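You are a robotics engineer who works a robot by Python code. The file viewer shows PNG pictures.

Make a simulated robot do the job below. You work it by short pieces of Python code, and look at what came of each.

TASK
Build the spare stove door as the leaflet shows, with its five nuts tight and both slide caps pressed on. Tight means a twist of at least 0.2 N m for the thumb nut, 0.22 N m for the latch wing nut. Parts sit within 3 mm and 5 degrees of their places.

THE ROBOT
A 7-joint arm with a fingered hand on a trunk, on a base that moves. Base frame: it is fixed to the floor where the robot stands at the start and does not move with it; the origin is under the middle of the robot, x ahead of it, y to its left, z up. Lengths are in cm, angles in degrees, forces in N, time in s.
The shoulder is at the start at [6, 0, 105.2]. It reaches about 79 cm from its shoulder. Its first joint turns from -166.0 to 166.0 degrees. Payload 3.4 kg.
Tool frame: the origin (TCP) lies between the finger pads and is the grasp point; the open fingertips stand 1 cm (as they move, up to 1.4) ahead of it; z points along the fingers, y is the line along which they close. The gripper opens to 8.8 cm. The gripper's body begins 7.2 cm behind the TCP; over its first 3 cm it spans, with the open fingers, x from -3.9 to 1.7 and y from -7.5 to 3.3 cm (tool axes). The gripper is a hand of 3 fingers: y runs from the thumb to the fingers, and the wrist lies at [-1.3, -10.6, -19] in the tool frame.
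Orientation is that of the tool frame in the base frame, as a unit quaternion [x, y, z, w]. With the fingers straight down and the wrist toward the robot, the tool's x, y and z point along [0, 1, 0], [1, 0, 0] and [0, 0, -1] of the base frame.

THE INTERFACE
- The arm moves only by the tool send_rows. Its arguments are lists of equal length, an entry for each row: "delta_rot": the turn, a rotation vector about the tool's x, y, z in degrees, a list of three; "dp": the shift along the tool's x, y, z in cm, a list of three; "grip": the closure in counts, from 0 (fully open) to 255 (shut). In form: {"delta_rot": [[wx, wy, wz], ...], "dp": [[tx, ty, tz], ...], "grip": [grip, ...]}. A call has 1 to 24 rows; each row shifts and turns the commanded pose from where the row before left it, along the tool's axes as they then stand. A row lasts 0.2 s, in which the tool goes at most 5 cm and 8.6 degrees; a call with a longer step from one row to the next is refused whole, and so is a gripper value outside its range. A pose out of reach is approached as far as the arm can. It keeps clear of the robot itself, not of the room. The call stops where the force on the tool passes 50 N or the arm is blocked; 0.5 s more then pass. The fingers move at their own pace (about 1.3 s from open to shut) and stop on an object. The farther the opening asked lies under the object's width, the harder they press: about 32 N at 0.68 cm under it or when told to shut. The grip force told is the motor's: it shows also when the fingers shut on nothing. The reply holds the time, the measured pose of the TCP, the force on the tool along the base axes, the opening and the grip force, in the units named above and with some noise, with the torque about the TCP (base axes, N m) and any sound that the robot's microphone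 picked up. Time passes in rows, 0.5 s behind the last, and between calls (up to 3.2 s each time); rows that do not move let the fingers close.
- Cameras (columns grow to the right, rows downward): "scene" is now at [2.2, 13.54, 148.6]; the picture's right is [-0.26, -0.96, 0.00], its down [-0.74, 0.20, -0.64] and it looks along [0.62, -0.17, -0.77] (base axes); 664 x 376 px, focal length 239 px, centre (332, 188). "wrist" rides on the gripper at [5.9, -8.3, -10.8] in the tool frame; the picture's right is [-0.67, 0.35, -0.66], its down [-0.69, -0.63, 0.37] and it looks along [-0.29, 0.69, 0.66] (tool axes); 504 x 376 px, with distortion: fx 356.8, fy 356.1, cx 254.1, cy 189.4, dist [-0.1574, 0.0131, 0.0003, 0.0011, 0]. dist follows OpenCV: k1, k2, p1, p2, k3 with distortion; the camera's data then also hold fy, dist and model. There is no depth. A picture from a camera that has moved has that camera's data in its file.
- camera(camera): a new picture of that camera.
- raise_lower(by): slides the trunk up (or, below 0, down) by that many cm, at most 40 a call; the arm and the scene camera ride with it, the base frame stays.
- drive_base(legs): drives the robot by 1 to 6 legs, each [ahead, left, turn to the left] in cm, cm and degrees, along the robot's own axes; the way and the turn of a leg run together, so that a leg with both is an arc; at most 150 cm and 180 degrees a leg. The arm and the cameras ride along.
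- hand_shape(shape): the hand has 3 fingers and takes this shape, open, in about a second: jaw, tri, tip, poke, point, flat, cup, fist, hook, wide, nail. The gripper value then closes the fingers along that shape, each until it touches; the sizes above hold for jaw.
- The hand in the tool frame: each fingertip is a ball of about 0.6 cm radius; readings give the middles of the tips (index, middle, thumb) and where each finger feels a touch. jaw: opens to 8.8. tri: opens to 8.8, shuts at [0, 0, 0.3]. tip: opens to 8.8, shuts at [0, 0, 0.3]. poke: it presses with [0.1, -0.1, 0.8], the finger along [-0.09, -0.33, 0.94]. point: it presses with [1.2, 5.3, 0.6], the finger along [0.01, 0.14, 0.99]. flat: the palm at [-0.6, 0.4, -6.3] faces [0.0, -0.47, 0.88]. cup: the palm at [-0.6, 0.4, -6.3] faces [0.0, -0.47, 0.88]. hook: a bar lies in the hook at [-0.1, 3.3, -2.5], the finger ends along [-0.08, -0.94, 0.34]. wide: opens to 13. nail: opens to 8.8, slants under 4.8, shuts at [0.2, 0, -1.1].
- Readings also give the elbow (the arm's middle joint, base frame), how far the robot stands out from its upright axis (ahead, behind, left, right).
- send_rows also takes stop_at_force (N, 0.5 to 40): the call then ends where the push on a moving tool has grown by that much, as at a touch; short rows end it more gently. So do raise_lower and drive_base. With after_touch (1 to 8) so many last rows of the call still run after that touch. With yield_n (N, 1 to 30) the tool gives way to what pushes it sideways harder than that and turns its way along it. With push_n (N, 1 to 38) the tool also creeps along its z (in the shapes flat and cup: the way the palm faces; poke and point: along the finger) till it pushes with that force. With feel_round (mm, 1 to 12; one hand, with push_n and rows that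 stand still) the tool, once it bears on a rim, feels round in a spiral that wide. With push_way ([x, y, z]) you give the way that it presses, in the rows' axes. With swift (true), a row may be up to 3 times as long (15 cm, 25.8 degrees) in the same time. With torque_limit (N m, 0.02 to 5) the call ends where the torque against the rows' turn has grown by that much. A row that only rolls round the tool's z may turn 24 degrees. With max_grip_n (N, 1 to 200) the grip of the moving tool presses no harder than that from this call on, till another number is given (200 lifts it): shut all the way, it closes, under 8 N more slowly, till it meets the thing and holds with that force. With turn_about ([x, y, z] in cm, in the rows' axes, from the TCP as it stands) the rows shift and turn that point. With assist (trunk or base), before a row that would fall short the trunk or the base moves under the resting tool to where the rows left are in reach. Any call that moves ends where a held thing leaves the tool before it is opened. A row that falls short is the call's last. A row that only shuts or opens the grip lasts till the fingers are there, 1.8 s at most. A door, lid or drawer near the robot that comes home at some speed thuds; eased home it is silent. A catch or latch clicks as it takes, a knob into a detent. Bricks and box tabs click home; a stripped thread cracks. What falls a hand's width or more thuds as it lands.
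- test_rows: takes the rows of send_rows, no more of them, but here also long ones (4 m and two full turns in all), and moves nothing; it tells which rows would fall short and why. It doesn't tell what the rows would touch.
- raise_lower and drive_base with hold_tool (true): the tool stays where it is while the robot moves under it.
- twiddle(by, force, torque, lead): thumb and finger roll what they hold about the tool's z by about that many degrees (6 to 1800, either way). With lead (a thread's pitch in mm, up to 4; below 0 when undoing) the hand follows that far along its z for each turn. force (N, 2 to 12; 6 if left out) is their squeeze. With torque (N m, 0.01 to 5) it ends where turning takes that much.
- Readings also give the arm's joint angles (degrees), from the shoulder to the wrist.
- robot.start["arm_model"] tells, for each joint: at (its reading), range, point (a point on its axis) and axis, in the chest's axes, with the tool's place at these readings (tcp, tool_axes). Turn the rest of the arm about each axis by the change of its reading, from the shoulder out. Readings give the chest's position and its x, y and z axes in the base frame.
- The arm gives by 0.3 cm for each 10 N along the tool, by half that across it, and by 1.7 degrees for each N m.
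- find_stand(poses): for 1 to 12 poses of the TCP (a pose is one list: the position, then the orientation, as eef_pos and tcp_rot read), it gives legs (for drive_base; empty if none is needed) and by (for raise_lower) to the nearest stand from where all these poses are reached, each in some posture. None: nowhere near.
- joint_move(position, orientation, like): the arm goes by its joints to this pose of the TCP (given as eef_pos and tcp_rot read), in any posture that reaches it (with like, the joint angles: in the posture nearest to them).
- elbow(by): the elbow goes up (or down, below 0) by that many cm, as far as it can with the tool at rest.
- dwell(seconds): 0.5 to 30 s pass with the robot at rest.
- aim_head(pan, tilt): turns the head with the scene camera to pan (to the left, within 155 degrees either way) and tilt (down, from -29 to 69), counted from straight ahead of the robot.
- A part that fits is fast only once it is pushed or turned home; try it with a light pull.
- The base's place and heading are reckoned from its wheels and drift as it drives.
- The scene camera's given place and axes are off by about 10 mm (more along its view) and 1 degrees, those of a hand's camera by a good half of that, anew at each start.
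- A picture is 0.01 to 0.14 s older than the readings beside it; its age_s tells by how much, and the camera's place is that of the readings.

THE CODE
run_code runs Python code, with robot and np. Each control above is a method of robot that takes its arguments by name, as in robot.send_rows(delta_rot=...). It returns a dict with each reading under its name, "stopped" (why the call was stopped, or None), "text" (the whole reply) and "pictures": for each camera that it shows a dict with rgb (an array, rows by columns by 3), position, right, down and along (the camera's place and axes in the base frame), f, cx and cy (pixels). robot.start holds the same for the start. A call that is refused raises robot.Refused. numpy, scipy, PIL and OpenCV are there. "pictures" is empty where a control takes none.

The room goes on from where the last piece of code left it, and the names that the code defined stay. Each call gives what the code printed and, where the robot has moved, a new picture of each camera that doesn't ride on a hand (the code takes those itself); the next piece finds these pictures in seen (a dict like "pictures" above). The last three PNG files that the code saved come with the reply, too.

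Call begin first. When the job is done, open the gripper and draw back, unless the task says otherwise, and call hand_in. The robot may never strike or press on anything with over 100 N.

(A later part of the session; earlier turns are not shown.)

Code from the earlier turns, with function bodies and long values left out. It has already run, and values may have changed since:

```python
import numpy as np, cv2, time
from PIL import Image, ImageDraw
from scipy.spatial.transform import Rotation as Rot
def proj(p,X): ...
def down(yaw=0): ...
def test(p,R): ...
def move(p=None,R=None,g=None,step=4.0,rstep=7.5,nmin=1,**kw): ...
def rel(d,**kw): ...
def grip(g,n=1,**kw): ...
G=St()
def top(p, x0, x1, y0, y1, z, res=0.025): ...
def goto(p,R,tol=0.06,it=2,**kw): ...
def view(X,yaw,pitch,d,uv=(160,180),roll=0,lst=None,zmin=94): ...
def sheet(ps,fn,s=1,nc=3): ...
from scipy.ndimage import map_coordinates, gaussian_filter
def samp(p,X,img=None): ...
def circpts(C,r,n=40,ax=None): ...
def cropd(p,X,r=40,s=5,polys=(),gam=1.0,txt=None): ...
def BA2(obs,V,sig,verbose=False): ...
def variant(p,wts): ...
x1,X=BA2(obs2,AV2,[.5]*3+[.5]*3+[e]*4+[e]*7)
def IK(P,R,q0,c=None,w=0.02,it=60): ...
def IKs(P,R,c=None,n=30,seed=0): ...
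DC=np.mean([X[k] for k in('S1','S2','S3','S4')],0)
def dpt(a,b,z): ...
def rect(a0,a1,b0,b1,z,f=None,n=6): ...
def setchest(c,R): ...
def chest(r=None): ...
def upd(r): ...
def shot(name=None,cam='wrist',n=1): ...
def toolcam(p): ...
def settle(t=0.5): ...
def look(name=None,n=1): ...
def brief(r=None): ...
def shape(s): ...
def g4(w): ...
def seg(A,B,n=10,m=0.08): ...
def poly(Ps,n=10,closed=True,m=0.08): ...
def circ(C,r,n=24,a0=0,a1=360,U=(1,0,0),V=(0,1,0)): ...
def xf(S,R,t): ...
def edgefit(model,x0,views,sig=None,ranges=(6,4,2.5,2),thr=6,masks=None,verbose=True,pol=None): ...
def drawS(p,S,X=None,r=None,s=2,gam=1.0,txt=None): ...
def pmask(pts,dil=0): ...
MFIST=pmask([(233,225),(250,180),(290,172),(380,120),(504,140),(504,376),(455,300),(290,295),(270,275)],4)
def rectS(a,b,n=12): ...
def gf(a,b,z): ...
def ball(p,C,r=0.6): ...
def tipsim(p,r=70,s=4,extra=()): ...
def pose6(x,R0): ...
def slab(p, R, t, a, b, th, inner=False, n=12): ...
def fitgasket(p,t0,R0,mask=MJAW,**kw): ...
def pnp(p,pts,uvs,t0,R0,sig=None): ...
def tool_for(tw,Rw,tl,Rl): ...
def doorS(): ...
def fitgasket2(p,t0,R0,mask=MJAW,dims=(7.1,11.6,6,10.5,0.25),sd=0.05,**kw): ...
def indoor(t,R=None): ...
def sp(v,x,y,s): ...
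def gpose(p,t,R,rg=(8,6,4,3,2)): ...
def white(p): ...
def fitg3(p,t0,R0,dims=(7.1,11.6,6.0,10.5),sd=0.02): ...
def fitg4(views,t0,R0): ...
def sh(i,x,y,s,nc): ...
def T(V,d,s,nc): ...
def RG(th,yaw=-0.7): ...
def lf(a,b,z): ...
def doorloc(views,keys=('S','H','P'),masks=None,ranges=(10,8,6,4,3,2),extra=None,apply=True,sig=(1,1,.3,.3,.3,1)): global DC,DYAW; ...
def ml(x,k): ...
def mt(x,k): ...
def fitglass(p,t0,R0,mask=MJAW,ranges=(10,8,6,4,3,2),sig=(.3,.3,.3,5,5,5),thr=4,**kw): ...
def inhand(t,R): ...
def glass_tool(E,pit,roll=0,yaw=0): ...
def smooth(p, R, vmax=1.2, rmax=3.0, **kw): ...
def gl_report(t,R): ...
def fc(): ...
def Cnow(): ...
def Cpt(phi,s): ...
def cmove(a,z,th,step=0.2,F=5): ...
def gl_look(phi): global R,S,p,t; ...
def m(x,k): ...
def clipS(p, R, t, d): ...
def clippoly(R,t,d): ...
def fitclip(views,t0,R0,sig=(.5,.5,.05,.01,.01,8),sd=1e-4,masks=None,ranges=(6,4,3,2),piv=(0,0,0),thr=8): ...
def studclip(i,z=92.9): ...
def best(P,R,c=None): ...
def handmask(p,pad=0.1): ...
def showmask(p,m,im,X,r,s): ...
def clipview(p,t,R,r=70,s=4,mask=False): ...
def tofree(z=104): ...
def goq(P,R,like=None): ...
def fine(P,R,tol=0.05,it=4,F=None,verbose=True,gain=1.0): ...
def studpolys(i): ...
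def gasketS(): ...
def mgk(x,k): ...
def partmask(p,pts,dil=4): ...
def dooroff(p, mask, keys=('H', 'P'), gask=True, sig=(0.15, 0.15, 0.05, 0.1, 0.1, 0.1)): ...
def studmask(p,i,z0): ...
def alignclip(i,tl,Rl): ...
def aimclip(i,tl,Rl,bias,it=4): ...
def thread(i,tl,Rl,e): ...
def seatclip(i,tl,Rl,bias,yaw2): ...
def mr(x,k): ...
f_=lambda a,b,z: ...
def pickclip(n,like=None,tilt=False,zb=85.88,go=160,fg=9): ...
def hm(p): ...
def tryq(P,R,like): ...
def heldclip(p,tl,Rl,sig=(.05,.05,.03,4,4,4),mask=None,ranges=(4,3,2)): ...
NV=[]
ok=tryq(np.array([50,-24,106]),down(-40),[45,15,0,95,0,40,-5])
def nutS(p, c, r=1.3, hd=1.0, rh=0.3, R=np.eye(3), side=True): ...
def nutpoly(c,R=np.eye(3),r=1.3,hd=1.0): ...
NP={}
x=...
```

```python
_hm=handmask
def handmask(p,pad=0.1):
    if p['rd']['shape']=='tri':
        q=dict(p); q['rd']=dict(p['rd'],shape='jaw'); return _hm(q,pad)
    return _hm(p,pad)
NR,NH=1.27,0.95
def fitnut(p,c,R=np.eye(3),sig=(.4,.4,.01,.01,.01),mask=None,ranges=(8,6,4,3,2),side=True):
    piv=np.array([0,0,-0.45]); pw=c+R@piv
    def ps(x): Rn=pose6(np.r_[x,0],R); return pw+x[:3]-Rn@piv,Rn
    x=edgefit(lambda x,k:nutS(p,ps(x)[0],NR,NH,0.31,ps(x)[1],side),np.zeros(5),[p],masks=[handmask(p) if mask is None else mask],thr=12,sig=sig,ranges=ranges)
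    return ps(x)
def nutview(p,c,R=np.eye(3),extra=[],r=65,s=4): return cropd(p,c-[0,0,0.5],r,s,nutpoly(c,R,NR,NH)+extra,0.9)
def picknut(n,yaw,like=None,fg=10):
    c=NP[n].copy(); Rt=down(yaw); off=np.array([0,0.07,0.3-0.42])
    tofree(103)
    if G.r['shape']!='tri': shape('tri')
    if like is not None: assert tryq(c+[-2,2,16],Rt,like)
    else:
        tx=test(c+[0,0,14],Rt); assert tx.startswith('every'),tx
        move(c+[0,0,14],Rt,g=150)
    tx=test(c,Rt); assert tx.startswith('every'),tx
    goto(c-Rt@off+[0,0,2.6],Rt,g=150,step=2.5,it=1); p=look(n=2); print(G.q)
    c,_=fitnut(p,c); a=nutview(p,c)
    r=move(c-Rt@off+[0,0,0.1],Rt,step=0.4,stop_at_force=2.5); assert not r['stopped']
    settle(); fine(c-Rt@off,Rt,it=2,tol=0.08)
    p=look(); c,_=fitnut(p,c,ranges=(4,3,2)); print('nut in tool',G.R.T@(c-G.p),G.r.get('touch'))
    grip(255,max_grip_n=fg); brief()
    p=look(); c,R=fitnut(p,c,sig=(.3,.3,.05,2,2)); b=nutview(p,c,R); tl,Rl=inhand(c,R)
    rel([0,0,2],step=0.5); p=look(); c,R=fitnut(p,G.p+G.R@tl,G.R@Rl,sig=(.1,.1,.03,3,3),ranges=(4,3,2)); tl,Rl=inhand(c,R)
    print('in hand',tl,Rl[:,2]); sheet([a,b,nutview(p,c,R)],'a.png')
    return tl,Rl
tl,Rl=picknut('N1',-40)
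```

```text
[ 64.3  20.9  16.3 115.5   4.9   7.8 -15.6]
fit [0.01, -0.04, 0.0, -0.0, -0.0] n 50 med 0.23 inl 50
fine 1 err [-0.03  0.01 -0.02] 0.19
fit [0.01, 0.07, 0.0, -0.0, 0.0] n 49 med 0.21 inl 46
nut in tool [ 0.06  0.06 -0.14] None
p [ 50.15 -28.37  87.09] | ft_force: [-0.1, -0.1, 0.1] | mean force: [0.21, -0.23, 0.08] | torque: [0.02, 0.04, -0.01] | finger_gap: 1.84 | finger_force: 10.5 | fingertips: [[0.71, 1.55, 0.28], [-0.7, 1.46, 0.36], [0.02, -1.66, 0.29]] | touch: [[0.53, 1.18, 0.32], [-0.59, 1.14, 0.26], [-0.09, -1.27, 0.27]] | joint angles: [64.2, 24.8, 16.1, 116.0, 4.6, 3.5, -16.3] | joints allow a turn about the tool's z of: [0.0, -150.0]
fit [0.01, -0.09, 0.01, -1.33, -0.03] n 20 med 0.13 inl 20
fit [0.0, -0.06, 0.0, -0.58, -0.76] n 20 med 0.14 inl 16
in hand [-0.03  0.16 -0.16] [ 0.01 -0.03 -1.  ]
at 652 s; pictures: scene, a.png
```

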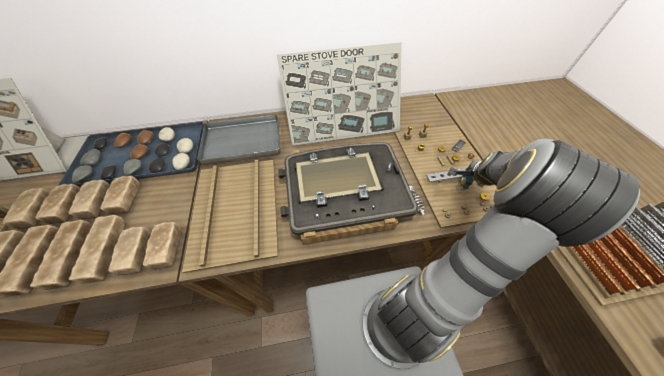

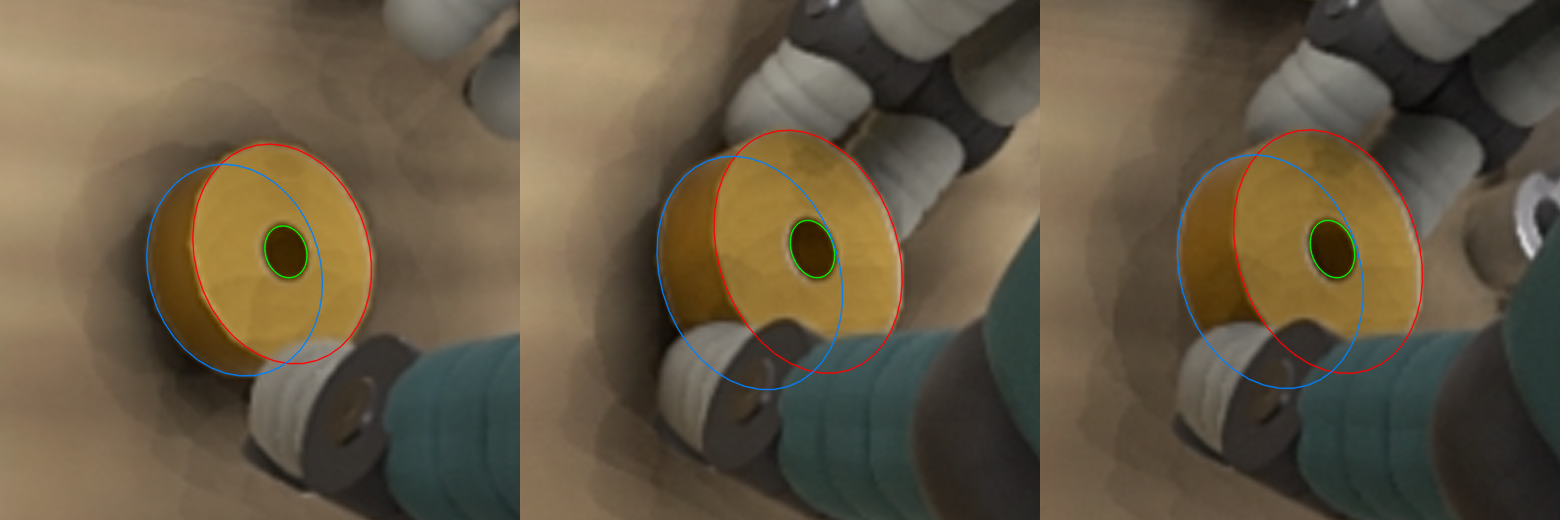

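```python
def thumbmask(p,pad=0.08):
    q=toolcam(p); f=np.array(p['rd']['fingertips'],float); m=np.zeros((376,504),np.uint8)
    ch_=[(f[2],.65),(f[2]+[0.15,-0.85,-1.75],.72),(f[2]+[0.4,-1.3,-4.6],.9),(f[2]+[1,-.5,-8],1.5)]
    if p['rd']['shape']=='nail': ch_=[(f[2],.65),(f[2]+[0,-2.0,-0.45],.75),(f[2]+[0.4,-1.9,-3.3],.9),(f[2]+[1,-.5,-7],1.5)]
    for (A,ra),(B,rb) in zip(ch_[:-1],ch_[1:]):
        P=np.r_[proj(q,ball(q,A,ra+pad)),proj(q,ball(q,B,rb+pad))]
        cv2.fillConvexPoly(m,cv2.convexHull(np.clip(P,-2000,2000).astype(np.int32)),1)
    return (m>0)|pmask([(312,270),(305,225),(300,180),(380,120),(504,140),(504,376),(455,300),(345,335)])
def heldnut(p,tl,Rl):
    c,R=fitnut(p,G.p+G.R@tl,G.R@Rl,sig=(.1,.1,.03,2,2),ranges=(4,3,2),mask=thumbmask(p)); tl,Rl=inhand(c,R); print('in hand',tl,Rl[:,2]); return c,R,tl,Rl
def studS(p,c,rt=0.21,r=0.3,L=1.2):
    v=p['position']-c; v[2]=0; v/=np.linalg.norm(v); s=np.cross([0,0,1],v)
    return np.r_[circ(c,rt,12),seg(c+s*r-[0,0,0.2],c+s*r-[0,0,L],6),seg(c-s*r-[0,0,0.2],c-s*r-[0,0,L],6)]
def fitstud(p,c,mask,**kw):
    x=edgefit(lambda x,k:studS(p,c+x,**kw),np.zeros(3),[p],masks=[mask],thr=5,sig=(.2,.2,.005),ranges=(3,2,2)); return c+x
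NB=np.array([0,0,-1.35])
def nut_tool(Bw,yaw,tl,Rl):
    # tool pose that puts the nut's underside centre at Bw, axis upright
    R0=down(yaw); ax=R0@Rl[:,2]; v=np.cross(ax,[0,0,1]); R=Rot.from_rotvec(v).as_matrix()@R0
    return Bw-R@(tl+Rl@NB),R
def hovernut(i,tl,Rl,yaw=90):
    st=studclip(i,94.67)[0]; out=[];ims=[]
    for yw,hh in ((yaw-30,1.8),(yaw,1.8)):
        Pt,Rt=nut_tool(st+[0,0,hh],yw,tl,Rl); tx=test(Pt,Rt); assert tx.startswith('every'),tx
        if G.p[2]>Pt[2]+3: move(Pt+[0,0,2.5],Rt,step=3)
        move(Pt,Rt,step=1.0,rstep=5); p=look(n=2); print(G.q)
        c,R,tl,Rl=heldnut(p,tl,Rl)
        s=fitstud(p,st,handmask(p)|partmask(p,nutpoly(c,R)+[circpts(c+R@NB,0.7)],2)); out.append(s-st)
        ims.append(cropd(p,st+[0,0,1],80,5,nutpoly(c,R,NR,NH)+[circpts(s,0.21),circpts(s-[0,0,1.4],0.3)],0.8))
    sheet(ims,'a.png',nc=2); print('stud offsets',out)
    return tl,Rl,st+np.mean(out,0)
rel([0,0,13],step=2.5); move([54,-10,103],down(30),step=3); print(G.q)
tl,Rl,ST=hovernut(2,tl,Rl)
```

```text
[ 64.1   4.6  27.4 108.6  38.1  57.6 -85.2]
[  53.7   -1.6   33.5  125.5   43.2   58.6 -104. ]
fit [-0.07, -0.03, -0.01, -2.23, 0.94] n 40 med 0.38 inl 34
in hand [ 0.02  0.12 -0.14] [ 0.02  0.01 -1.  ]
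fit [0.07, 0.08, 0.0] n 17 med 0.14 inl 15
[  51.    11.7   34.3  112.7   30.5   72.9 -119.2]
fit [-0.03, 0.02, -0.01, -0.41, -1.51] n 39 med 0.31 inl 30
in hand [ 0.07  0.14 -0.14] [ 0.05  0.02 -1.  ]
fit [0.09, 0.06, 0.0] n 18 med 0.24 inl 17
stud offsets [array([0.07, 0.08, 0.  ]), array([0.09, 0.06, 0.  ])]
at 662 s; pictures: scene, a.png
```

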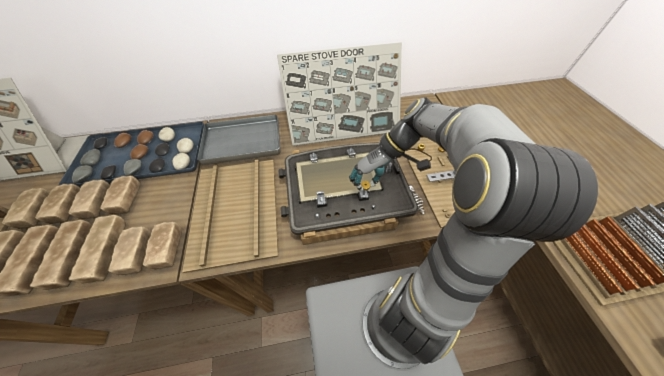

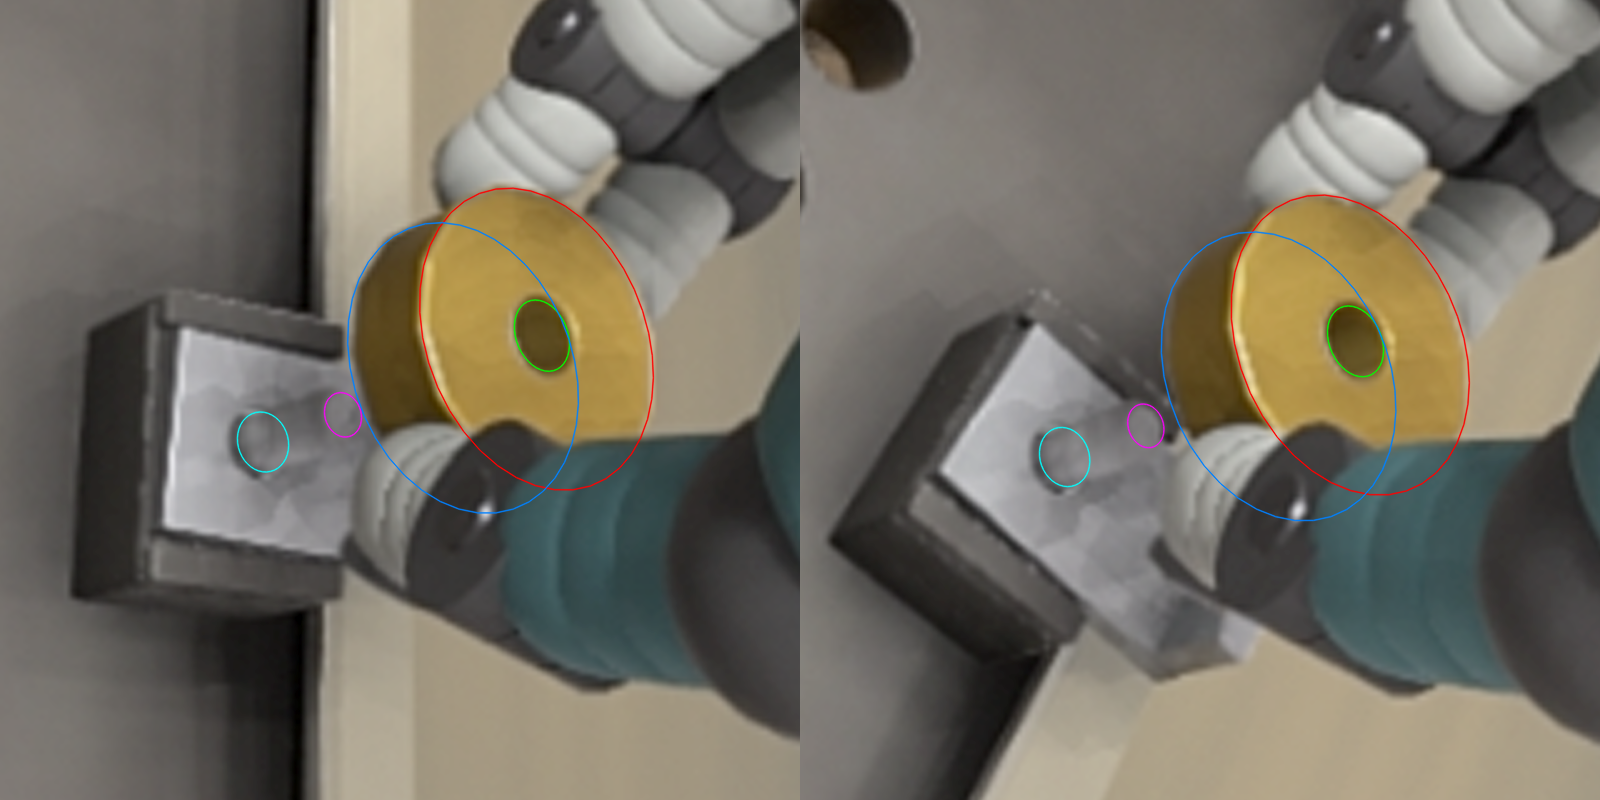

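```python
NH=0.9
RN0=np.diag([1,-1,-1.])
def heldnut(p,tl,Rl,tilt=0.4):
    c,R=fitnut(p,G.p+G.R@tl,G.R@RN0,sig=(.1,.1,.02,tilt,tilt),ranges=(4,3,2),mask=thumbmask(p)); tl,Rl=inhand(c,R); print('in hand',tl,Rl[:,2]); return c,R,tl,Rl
def aimnut(ST,tl,Rl,yaw,hh=0.25):
    for k in range(4):
        Pt,Rt=nut_tool(ST+[0,0,hh],yaw,tl,Rl); move(Pt,Rt,step=0.5,rstep=4); p=look()
        c,R,tl,Rl=heldnut(p,tl,Rl); e=c+R@NB-ST; print('err',e)
        if np.abs(e[:2]).max()<0.05: break
    return tl,Rl,e
tl[2]=-0.15
c,R,tl,Rl=heldnut(look(),tl,Rl)
tl,Rl,e=aimnut(ST,tl,Rl,100)
r=rel([-e[0],-e[1],-1.2],step=0.08,stop_at_force=2)
p=look(n=2); brief(); c,R,tl,Rl=heldnut(p,tl,Rl,tilt=2); print('underside - stud tip',c+R@NB-ST)
Image.fromarray(nutview(p,c,R,r=80,s=5)).save('a.png')
```

```text
fit [-0.01, -0.02, -0.0, -0.06, -0.08] n 38 med 0.49 inl 30
in hand [ 0.08  0.12 -0.15] [ 0.  0. -1.]
fit [0.03, 0.03, -0.0, 0.0, -0.06] n 39 med 0.36 inl 33
in hand [ 0.05  0.14 -0.15] [ 0.  0. -1.]
err [-0.03  0.02  0.21]
STOPPED: stopped in row 16: the force on the tool changed by as much as was asked; the commanded pose now lies on the row's line, as far along as the tool got
p [50.01  4.26 94.91] | ft_force: [-2.1, -1.0, -1.6] | mean force: [-1.93, -0.5, -0.9] | torque: [-0.01, -0.01, -0.02] | finger_gap: 1.78 | finger_force: 9.6 | fingertips: [[0.83, 1.46, 0.41], [-0.85, 1.46, 0.27], [0.05, -1.51, 0.23]] | touch: [[0.64, 1.17, 0.3], [-0.78, 1.23, 0.34], [-0.11, -1.1, 0.32]] | joint angles: [48.5, 17.9, 34.7, 111.1, 24.8, 71.9, -124.9]
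fit [0.03, 0.03, -0.0, -0.21, -0.14] n 39 med 0.48 inl 34
in hand [ 0.01  0.16 -0.14] [ 0.  0. -1.]
underside - stud tip [-0.01 -0.01 -0.91]
at 669 s; pictures: scene, a.png
```

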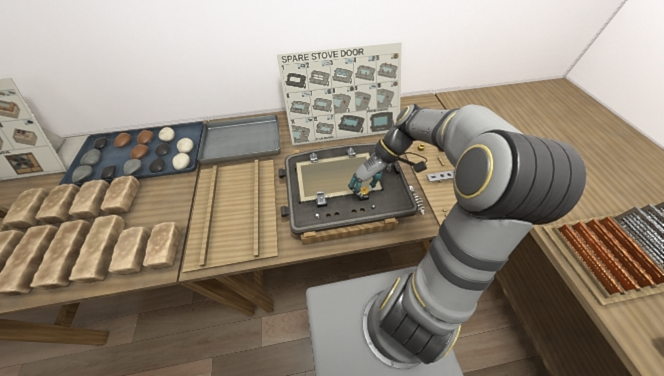

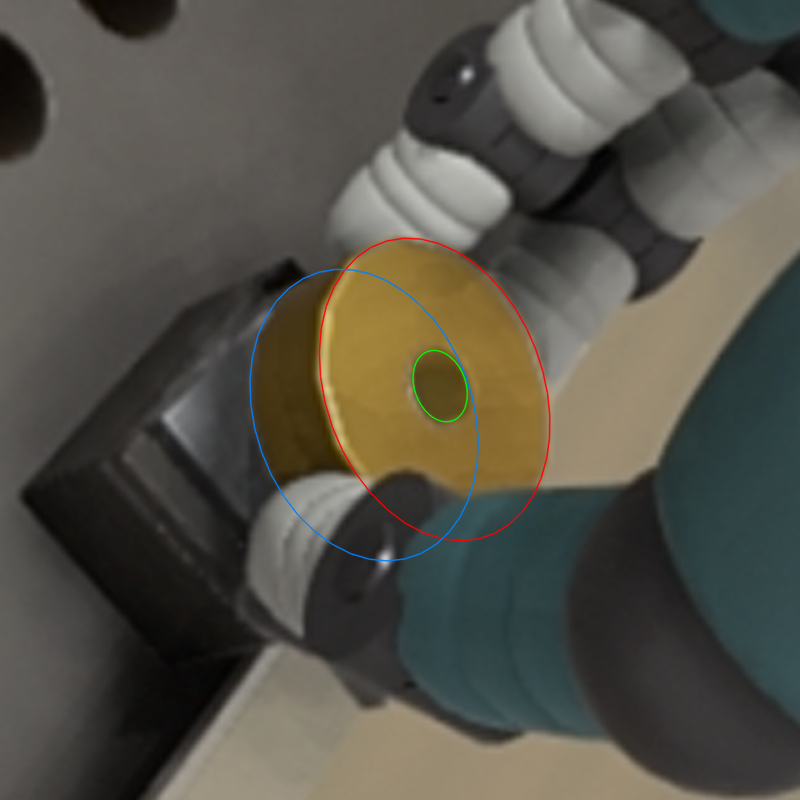

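```python
r=rel([-0.06,-0.02,-0.6],step=0.06,stop_at_force=3); print(r['text'][-300:])
p=look(n=2); brief(); c,R,tl,Rl=heldnut(p,tl,Rl,tilt=1); print('underside - stud tip',c+R@NB-ST, 'top z',c[2]-DC[2])
Image.fromarray(nutview(p,c,R,r=80,s=5)).save('a.png')
```

```text
STOPPED: stopped in row 8: the force on the tool changed by as much as was asked; the commanded pose now lies on the row's line, as far along as the tool got
chest position: [11.5, 5.09, 105.12]
chest axes: [[1.0, 0.0017, 0.0006], [-0.0017, 1.0, -0.0003], [-0.0006, 0.0003, 1.0]]
head pan, tilt: [-10.0, 54.9]
stopped in row 8: the force on the tool changed by as much as was asked; the commanded pose now lies on the row's line, as far along as the tool got
p [49.93  4.18 94.84] | ft_force: [-1.4, 2.0, 0.6] | mean force: [-1.37, 0.14, 0.79] | torque: [0.05, 0.04, -0.05] | finger_gap: 1.71 | finger_force: 9.8 | fingertips: [[0.66, 1.58, 0.42], [-0.77, 1.61, 0.42], [0.05, -1.57, 0.24]] | touch: [[0.46, 1.2, 0.46], [-0.69, 1.22, 0.34], [-0.08, -1.17, 0.13]] | joint angles: [48.7, 17.8, 34.6, 111.4, 24.9, 71.8, -125.2]
fit [0.05, 0.0, -0.0, 0.12, -0.1] n 38 med 0.33 inl 30
in hand [-0.04  0.15 -0.14] [ 0. -0. -1.]
underside - stud tip [-0.04 -0.08 -0.98] top z 95.04272427139831
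at 672 s; pictures: scene, a.png
```

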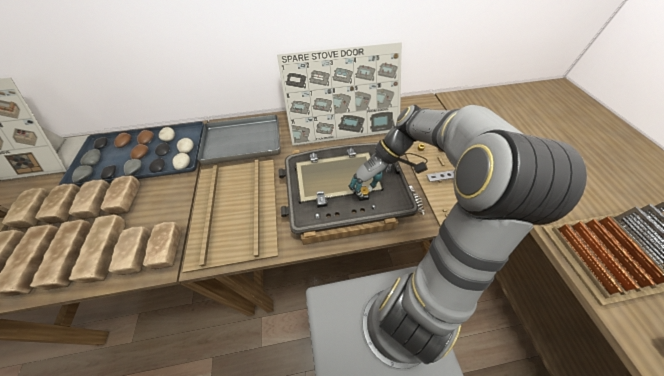

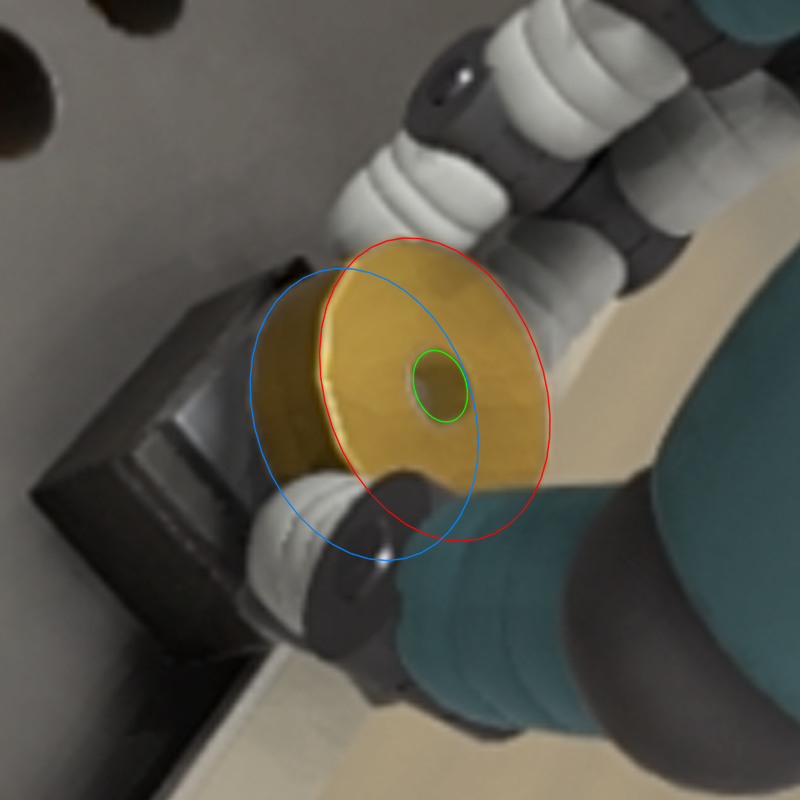

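```python
def roll(deg,n=None,about=None,dz=0,**kw):
    n=n or max(1,int(np.ceil(abs(deg)/4)))
    if about is not None: kw['turn_about']=[float(about[0]),float(about[1]),0.0]
    r=upd(robot.send_rows(delta_rot=[[0,0,deg/n]]*n,dp=[[0,0,dz/n]]*n,grip=[G.g]*n,**kw))
    if r['stopped']: print('STOPPED',r['stopped'])
    return r
r=roll(20,about=tl,push_n=3); print(r['text'])
p=look(); c,R,tl,Rl=heldnut(p,tl,Rl,tilt=1); print(c-ST)
grip(150); rel([0,0,2.5],step=0.6)
shape('tip'); grip(145)
move(ST+[0,0,2.6],down(92),step=1); p=look(n=2)
c,R=fitnut(p,np.r_[ST[:2],95.0],sig=(.02,.02,.3,1,1),ranges=(4,3,2)); print(c-ST,c[2]-DC[2],R[:,2])
Image.fromarray(nutview(p,c,R,r=80,s=5)).save('a.png')
```

```text
clock: 673.3
eef_pos: [49.83, 4.27, 94.74]
tcp_rot: [0.085, 0.996, 0.002, 0.0]
ft_force: [-1.6, 1.6, 2.8]
torque: [0.07, 0.0, 0.04]
finger_gap: 1.91
finger_force: 10.5
shape: tri
fingertips: [[0.67, 1.5, 0.3], [-0.8, 1.6, 0.28], [-0.12, -1.46, 0.24]]
touch: [[0.56, 1.24, 0.35], [-0.75, 1.18, 0.28], [-0.18, -1.06, 0.2]]
joint angles: [51.5, 10.4, 33.0, 119.8, 35.5, 62.9, -118.4]
elbow: [23.86, 0.1, 130.27]
joints allow a turn about the tool's z of: [80.0, -140.0]
trunk travel left (down, up): [-52.6, 6.4]
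robot x, y, heading: [11.68, 5.13, -0.2]
stands out: [43.3, 26.8, 25.9, 25.8]
chest position: [11.48, 5.14, 105.12]
chest axes: [[1.0, 0.0017, 0.0007], [-0.0017, 1.0, -0.0007], [-0.0007, 0.0007, 1.0]]
head pan, tilt: [-10.0, 54.9]
fit [0.07, 0.07, 0.0, 0.16, -1.21] n 40 med 0.3 inl 36
in hand [-0.09  0.23 -0.15] [ 0.02 -0.01 -1.  ]
[0.07 0.   0.27]
fit [-0.02, 0.0, -0.07, 0.1, -0.34] n 52 med 0.39 inl 46
[-0.02  0.    0.32] 94.9874617546247 [-0.01 -0.    1.  ]
at 681 s; pictures: scene, a.png
```

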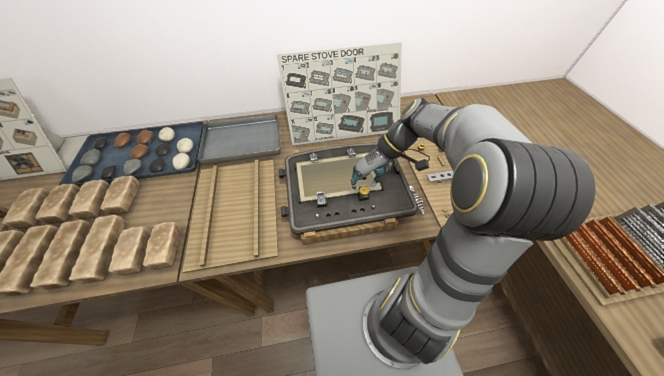

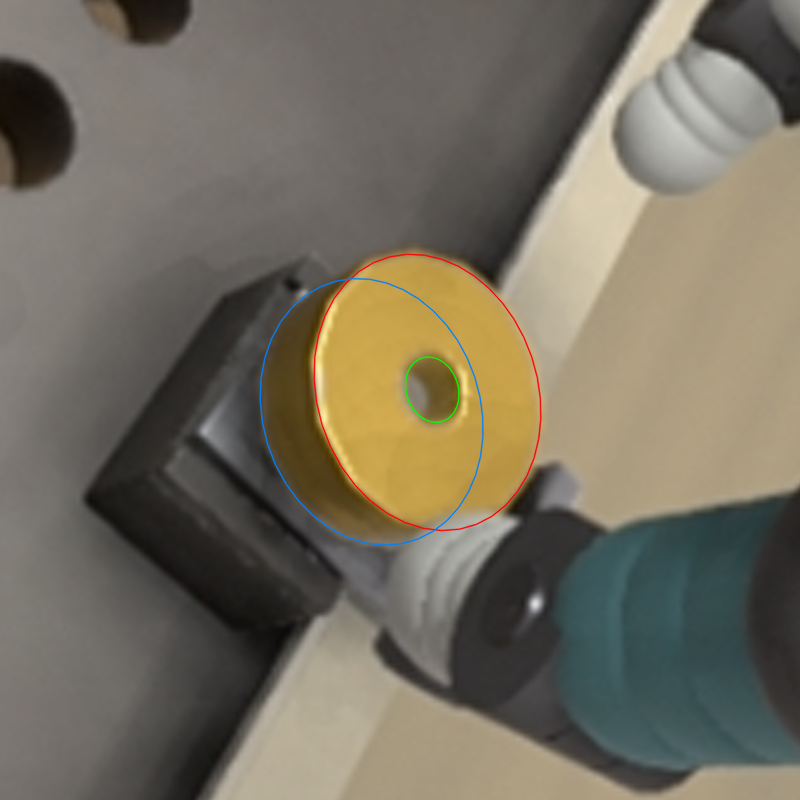

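```python
Pn=np.r_[ST[:2],94.8]
move(Pn+[0,0,0.2],down(92),step=0.5); settle(); fine(Pn,down(92),it=2)
p=look(); c,R=fitnut(p,np.r_[ST[:2],94.94],sig=(.2,.2,.01,.1,.1),ranges=(4,3,2),mask=thumbmask(p)); print('nut in tool',G.R.T@(c-G.p))
r=upd(robot.twiddle(by=360,force=6,torque=0.1,lead=1.0)); print(r['text'])
p=look(n=2); c,R=fitnut(p,np.r_[ST[:2],94.85],sig=(.02,.02,.3,.5,.5),ranges=(4,3,2),mask=thumbmask(p)); print(c-ST,c[2]-DC[2])
Image.fromarray(nutview(p,c,R,r=80,s=5)).save('a.png')
```

```text
fine 1 err [ 0.06 -0.01 -0.01] 0.38
fit [0.04, -0.07, 0.0, 0.0, -0.0] n 56 med 0.46 inl 52
nut in tool [ 0.02 -0.05 -0.15]
clock: 710.7
eef_pos: [49.92, 4.44, 94.79]
tcp_rot: [-0.016, 1.0, -0.002, 0.001]
ft_force: [0.0, -0.3, -0.6]
mean force: [0.38, -0.47, -0.02]
torque: [0.03, 0.02, -0.01]
finger_gap: 2.72
finger_force: 0.1
shape: tip
fingertips: [[0.49, 2.04, 0.34], [-0.74, -0.31, -4.37], [-0.55, -2.13, 0.32]]
joint angles: [48.9, 14.6, 33.4, 115.0, 29.3, 67.6, -122.3]
elbow: [25.03, -0.56, 129.8]
trunk travel left (down, up): [-52.6, 6.4]
robot x, y, heading: [11.68, 5.13, -0.2]
stands out: [44.8, 26.8, 25.9, 25.8]
chest position: [11.52, 5.1, 105.12]
chest axes: [[1.0, 0.0017, 0.0004], [-0.0017, 1.0, -0.0003], [-0.0004, 0.0003, 1.0]]
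head pan, tilt: [-10.0, 54.9]
fingers rolled: 360.0
strokes: 11
fit [-0.0, -0.06, -0.03, 0.04, -0.11] n 53 med 0.39 inl 46
[-0.   -0.06  0.2 ] 94.8749711066191
at 711 s; pictures: scene, a.png
```

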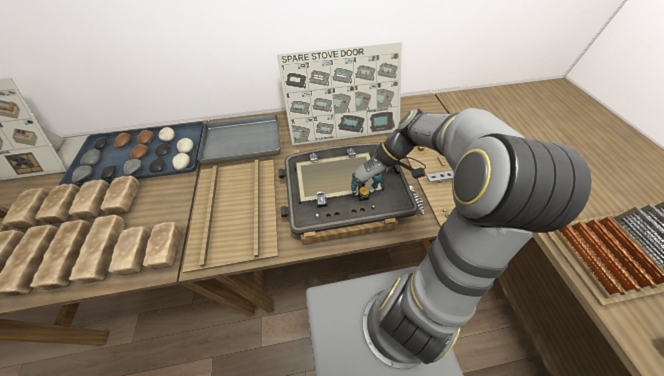

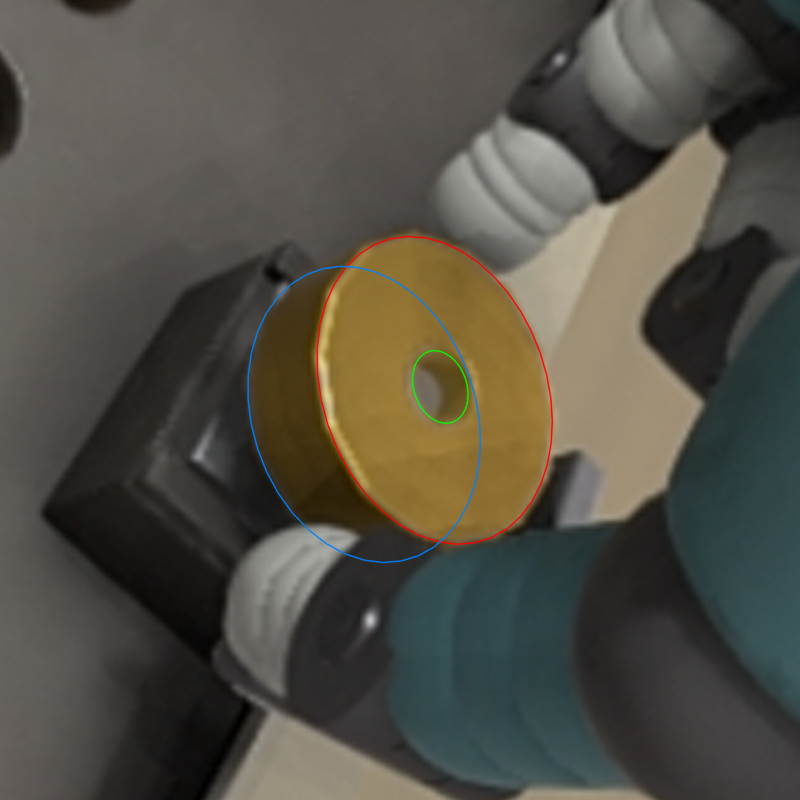

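```python
def tw(**kw):
    r=upd(robot.twiddle(**kw)); t=r['text'].split('\n'); i=[k for k,l in enumerate(t) if l.startswith('head pan')][0]
    print(G.p,r['clock'],r['torque'],r['finger_gap'],' | '.join(t[i+1:])); return r
def nutz(ST,z0,show=True):
    p=look(n=2); c,R=fitnut(p,np.r_[ST[:2],z0],sig=(.02,.02,.3,.5,.5),ranges=(5,4,3,2),mask=thumbmask(p)); print('nut',c-ST,'top',c[2]-DC[2])
    if show: Image.fromarray(nutview(p,c,R,r=80,s=5)).save('a.png')
    return c
fine(np.r_[ST[:2],94.68],down(92),it=2)
r=tw(by=960,force=6,torque=0.1,lead=1.0)
c=nutz(ST,94.6)
```

```text
fine 0 err [0.   0.03 0.05] 0.32
[50.    4.46 94.39] 775.5 [-0.02, -0.02, 0.03] 2.6 fingers rolled: 906.0 | strokes: 25 | stopped: the twist at the wrist rose to the torque asked for
fit [0.0, -0.02, -0.04, -0.04, -0.01] n 46 med 0.5 inl 32
nut [ 0.   -0.02 -0.06] top 94.61051877864303
at 776 s; pictures: scene, a.png
```

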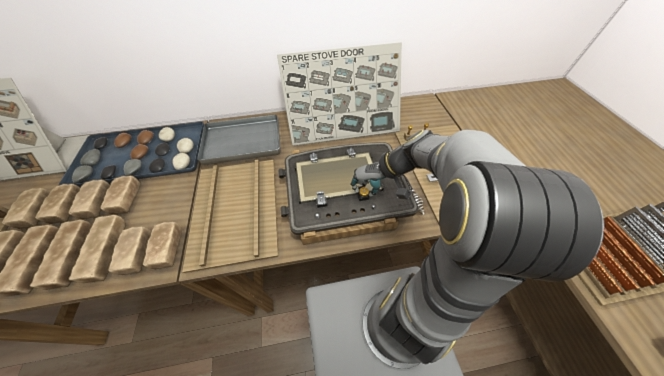

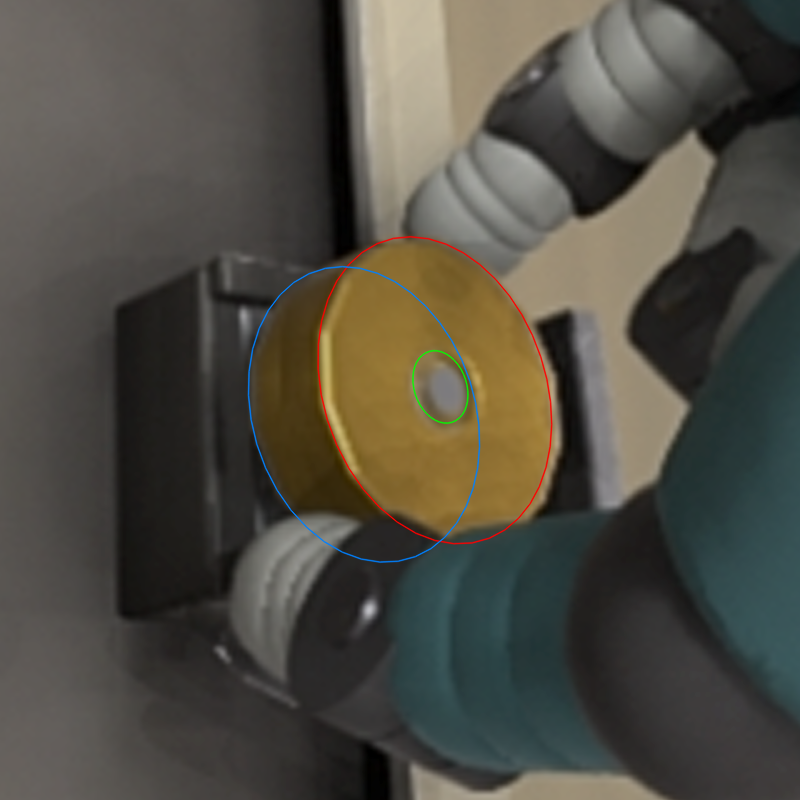

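```python
def yawnow(): return np.degrees(np.arctan2(G.R[1,1],G.R[0,1]))
def tz(n=4):
    v=[];F=[]
    for i in range(n): settle(); v.append(G.T[2]); F.append(G.r['mean force'])
    return np.mean(v),np.mean(F,0)
print(yawnow())
grip(150); rel([0,0,2.5],step=0.6); shape('tri'); grip(150)
Rt=down(122); Pn=np.r_[ST[:2],94.5]-Rt@[0,0.12,0]
move(Pn+[0,0,2.2],Rt,step=1,rstep=6); r=move(Pn,Rt,step=0.4,stop_at_force=2.5); settle(); fine(Pn,Rt,it=2,F=3)
T0,F0=tz(); print('zero',T0,F0)
grip(255,max_grip_n=25); brief(); print(tz())
for k in range(8):
    r=roll(5,n=3,about=[0,0.12],torque_limit=0.3); T,F=tz(2); print(round(yawnow(),1),round(T-T0,3),F,G.r['fingertips'],G.r['finger_force'])
    if abs(T-T0)>0.25 or r['stopped']: break
p=look(); Image.fromarray(nutview(p,np.r_[ST[:2],94.58],r=80,s=5)).save('a.png')
```

```text
57.4200675184158
fine 1 err [0.01 0.1  0.04] 0.44
zero -0.0075 [ 0.14 -0.03 -0.04]
p [50.05  4.47 94.53] | ft_force: [-1.5, 1.5, 1.2] | mean force: [-0.54, 0.86, 0.18] | torque: [0.04, 0.03, -0.01] | finger_gap: 1.67 | finger_force: 18.2 | fingertips: [[0.75, 1.47, 0.37], [-0.88, 1.25, 0.35], [-0.03, -1.61, 0.24]] | touch: [[0.59, 1.11, 0.29], [-0.53, 0.97, 0.26], [0.03, -1.16, 0.21]] | joint angles: [40.9, 24.7, 32.9, 103.1, 15.0, 81.3, -135.4] | joints allow a turn about the tool's z of: [340.0, -100.0]
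(np.float64(0.0175), array([-0.47,  1.81, -0.18]))
117.2 0.062 [-1.73  2.11 -0.11] [[0.66, 1.52, 0.39], [-0.71, 1.29, 0.3], [-0.08, -1.42, 0.26]] 25.0
112.3 0.122 [ 0.04 -0.85  0.03] [[0.6, 1.33, 0.3], [-0.69, 1.15, 0.26], [-0.11, -1.65, 0.22]] 24.5
107.4 0.162 [0.85 1.56 0.36] [[0.6, 1.33, 0.3], [-0.69, 1.34, 0.25], [-0.16, -1.47, 0.18]] 25.5
102.7 0.223 [ 3.38  1.75 -0.19] [[0.6, 1.33, 0.3], [-0.69, 1.34, 0.25], [0.05, -1.44, 0.26]] 25.1
97.3 0.248 [ 3.54 -0.18  0.71] [[0.6, 1.33, 0.3], [-0.83, 1.27, 0.32], [-0.01, -1.6, 0.23]] 25.4
92.6 0.242 [ 2.13 -1.43 -0.35] [[0.6, 1.33, 0.3], [-0.81, 1.17, 0.24], [-0.01, -1.6, 0.23]] 25.1
87.5 0.228 [ 1.59 -2.86 -0.11] [[0.6, 1.33, 0.3], [-0.77, 1.14, 0.29], [-0.15, -1.54, 0.17]] 24.4
82.2 0.153 [3.66 0.13 0.12] [[1.01, 1.33, 0.41], [-0.77, 1.14, 0.29], [-0.16, -1.51, 0.23]] 25.5
at 812 s; pictures: scene, a.png
```

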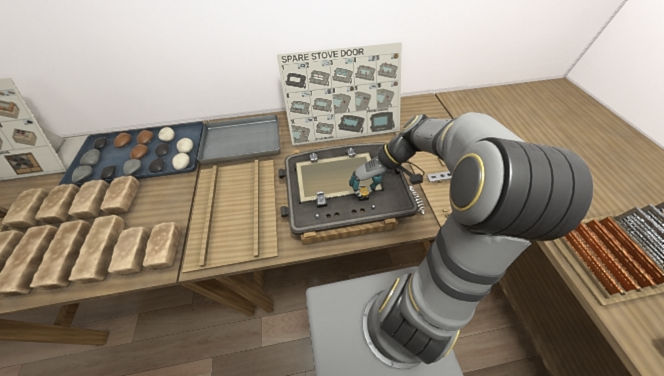

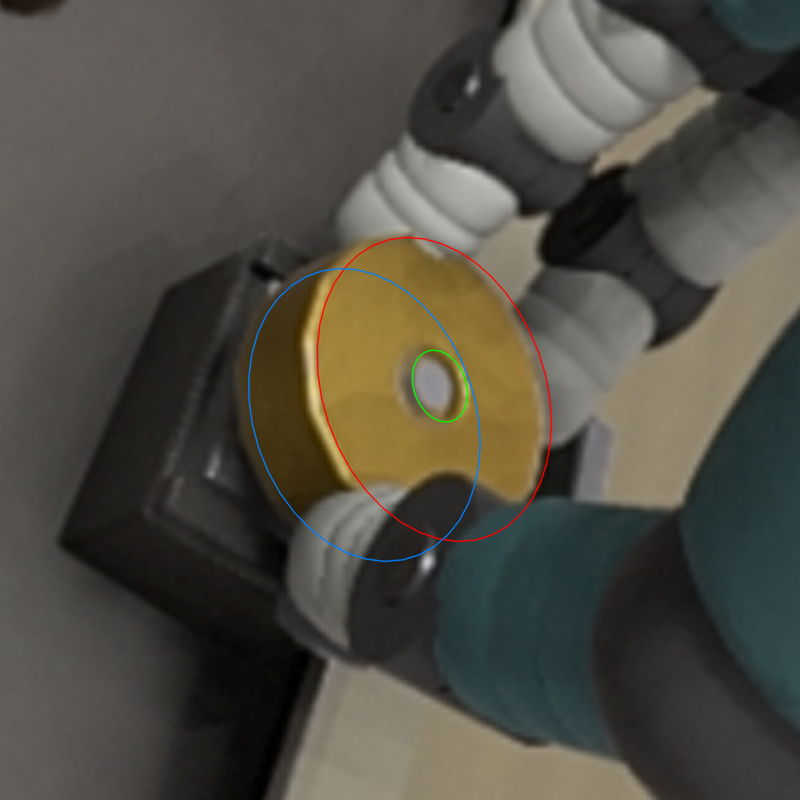

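```python
print({k:v for k,v in G.r.items() if k not in ('pictures','text','fingertips','chest axes','joint angles')})
_upd=upd
def upd(r):
    _upd(r)
    if r.get('eef_pos') is not None:
        for k in r:
            if 'sound' in k or 'hear' in k or 'mic' in k: print('SOUND',k,r[k])
        for l in r['text'].split('\n'):
            if any(w in l for w in('click','thud','crack','sound','heard')): print('TEXT',l)
    return r
grip(150); rel([0,0,2.5],step=0.6); shape('tip'); grip(145)
Pv=np.r_[ST[:2],96.6]
goto(Pv,down(95),step=1,rstep=6); pa=look(n=4)
Pn=np.r_[ST[:2],94.48]
move(Pn+[0,0,0.2],down(110),step=0.5); settle(); fine(Pn,down(110),it=2)
r=tw(by=90,force=12,torque=0.25,lead=1.0); print(yawnow())
grip(145); rel([0,0,2],step=0.6); goto(Pv,down(95),step=1,rstep=6); pb=look(n=4)
c0=np.r_[ST[:2],94.58]
sheet([top(q,c0[0]-1.8,c0[0]+1.8,c0[1]-1.8,c0[1]+1.8,c0[2],0.006) for q in (pa,pb)],'a.png',nc=2)
```

```text
{'stopped': None, 'clock': 811.9, 'eef_pos': [50.18, 4.24, 94.57], 'tcp_rot': [0.068, 0.998, -0.001, 0.001], 'ft_force': [5.2, -1.2, -0.9], 'mean force': [5.25, -1.29, 0.1], 'torque': [0.05, -0.04, 0.1], 'finger_gap': 1.4, 'finger_force': 25.2, 'shape': 'tri', 'touch': [[0.95, 1.13, 0.45], [-0.56, 0.89, 0.24], [0.1, -1.24, 0.07]], 'elbow': [24.29, 0.6, 129.96], 'trunk travel left (down, up)': [-52.6, 6.4], 'robot x, y, heading': [11.68, 5.13, -0.2], 'stands out': [43.9, 26.8, 25.9, 25.8], 'chest position': [11.63, 5.13, 105.08], 'head pan, tilt': [-10.0, 54.9]}
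fine 1 err [-0.04 -0.02  0.06] 0.51
[50.2  4.5 94.5] 842.5 [-0.03, 0.02, 0.04] 3.03 fingers rolled: 90.0 | strokes: 3
65.83486037964597
at 848 s; pictures: scene, a.png
```

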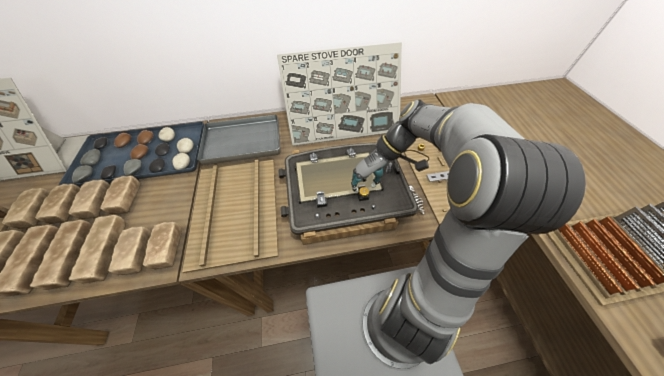

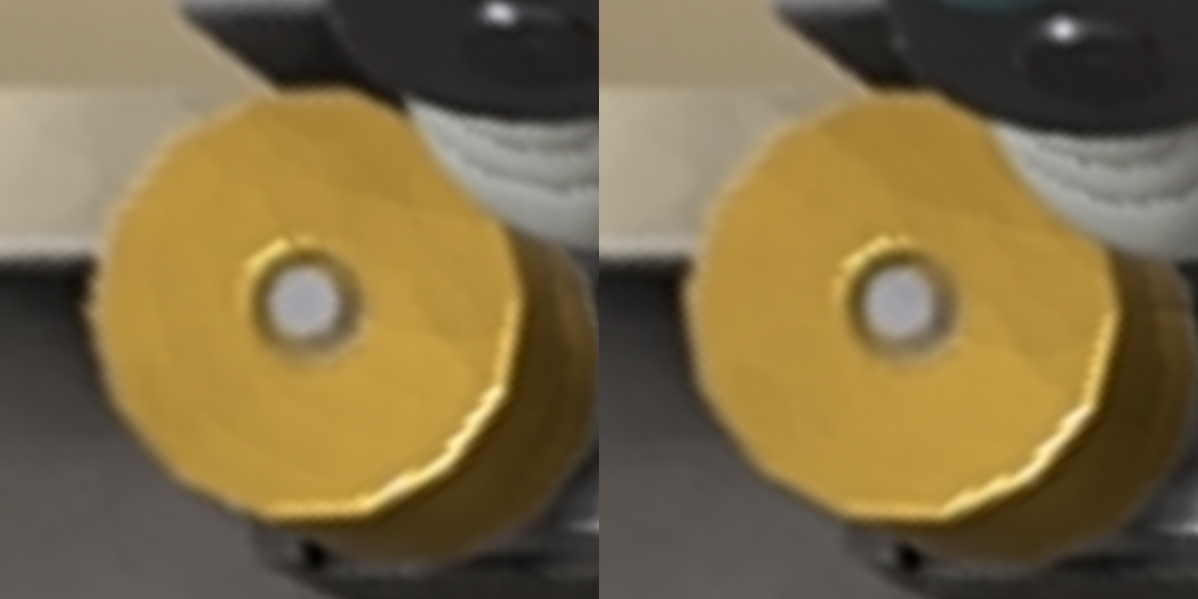

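```python
def phase(p,c,N=14,verbose=False):
    c,_=fitnut(p,c,sig=(.2,.2,.005,.01,.01),ranges=(4,3,2),mask=thumbmask(p),side=False) if True else (c,0)
    a=np.radians(np.arange(0,360,1.5)); rr=np.arange(1.12,1.42,0.005)
    P=np.stack([c[0]+np.cos(a)[:,None]*rr,c[1]+np.sin(a)[:,None]*rr,np.full((len(a),len(rr)),c[2])],-1)
    I=samp(p,P.reshape(-1,3)).reshape(len(a),len(rr),3); Y=I[...,0]+I[...,1]-2*I[...,2]*0.9
    Y=gaussian_filter(Y,(0.7,3)); g=-np.gradient(Y,axis=1); j=np.argmax(g,1); re=rr[j]; w=g.max(1)
    uv=proj(p,P[:,len(rr)//2]); ok=~thumbmask(p,0.15)[uv[:,1].astype(int),uv[:,0].astype(int)]&(j>2)&(j<len(rr)-3)
    res_=re-gaussian_filter(re,8,mode='wrap'); res_=np.clip(res_,-0.03,0.03)*ok
    if verbose: print({n:round(float(abs((res_*np.exp(1j*n*a)).sum())/ok.sum()),4) for n in (12,13,14,15,16,18)})
    z=(res_*np.exp(1j*N*a)).sum(); return round(float(np.degrees(np.angle(z))/N),1),round(float(abs(z)/ok.sum()),4)
import io,contextlib
def quiet(f,*a,**k):
    with contextlib.redirect_stdout(io.StringIO()): return f(*a,**k)
print(phase(pa,c0,verbose=True),phase(pb,c0,verbose=True))
shape('tri'); grip(150)
Rt=down(122); Pn=np.r_[ST[:2],94.45]-Rt@[0,0.15,0]
move(Pn+[0,0,2.2],Rt,step=1,rstep=6); r=move(Pn,Rt,step=0.4,stop_at_force=2.5); settle(); fine(Pn,Rt,it=2,F=3)
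T0,F0=tz(); print('zero',T0,F0,quiet(phase,shot(n=3),c0))
grip(255,max_grip_n=32); print(tz(2),G.r['finger_force'])
for k in range(7):
    r=roll(5,n=2,about=[0,0.15],torque_limit=0.35); T1=G.T[2]; T,F=tz(2); print(round(yawnow(),1),T1,round(T-T0,3),F,G.r['finger_force'],quiet(phase,shot(n=3),c0))
    if abs(T-T0)>0.27 or r['stopped']: break
grip(150)
```

```text
fit [-0.05, -0.05, -0.0, -0.0, 0.0] n 39 med 0.39 inl 29
{12: 0.0004, 13: 0.0019, 14: 0.0034, 15: 0.0005, 16: 0.0007, 18: 0.0017}
fit [-0.06, -0.03, -0.0, -0.0, 0.0] n 38 med 0.37 inl 30
{12: 0.0018, 13: 0.003, 14: 0.0044, 15: 0.0002, 16: 0.0005, 18: 0.0013}
(-11.3, 0.0034) (10.0, 0.0044)
fine 1 err [-0.02 -0.01  0.  ] 0.42
zero -0.0025 [0.17 0.08 0.05] (10.1, 0.0049)
(np.float64(-0.105), array([10.23,  7.98, -0.01])) 32.6
117.4 0.07 0.062 [7.57 4.83 0.33] 31.7 (10.7, 0.0059)
112.1 0.05 0.022 [11.66  4.99 -1.26] 32.2 (9.7, 0.0061)
106.8 -0.1 -0.208 [16.2   7.19 -3.33] 32.1 (12.5, 0.0039)
101.8 -0.13 -0.128 [15.48  5.21 -1.75] 32.3 (11.2, 0.0047)
96.9 -0.07 -0.038 [14.39  4.76 -0.33] 31.9 (11.7, 0.0051)
92.1 -0.01 0.038 [13.16  5.47 -0.12] 31.7 (11.5, 0.0042)
87.3 0.09 0.082 [15.7   2.67 -3.  ] 32.1 (10.8, 0.0052)
at 877 s; pictures: scene
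```

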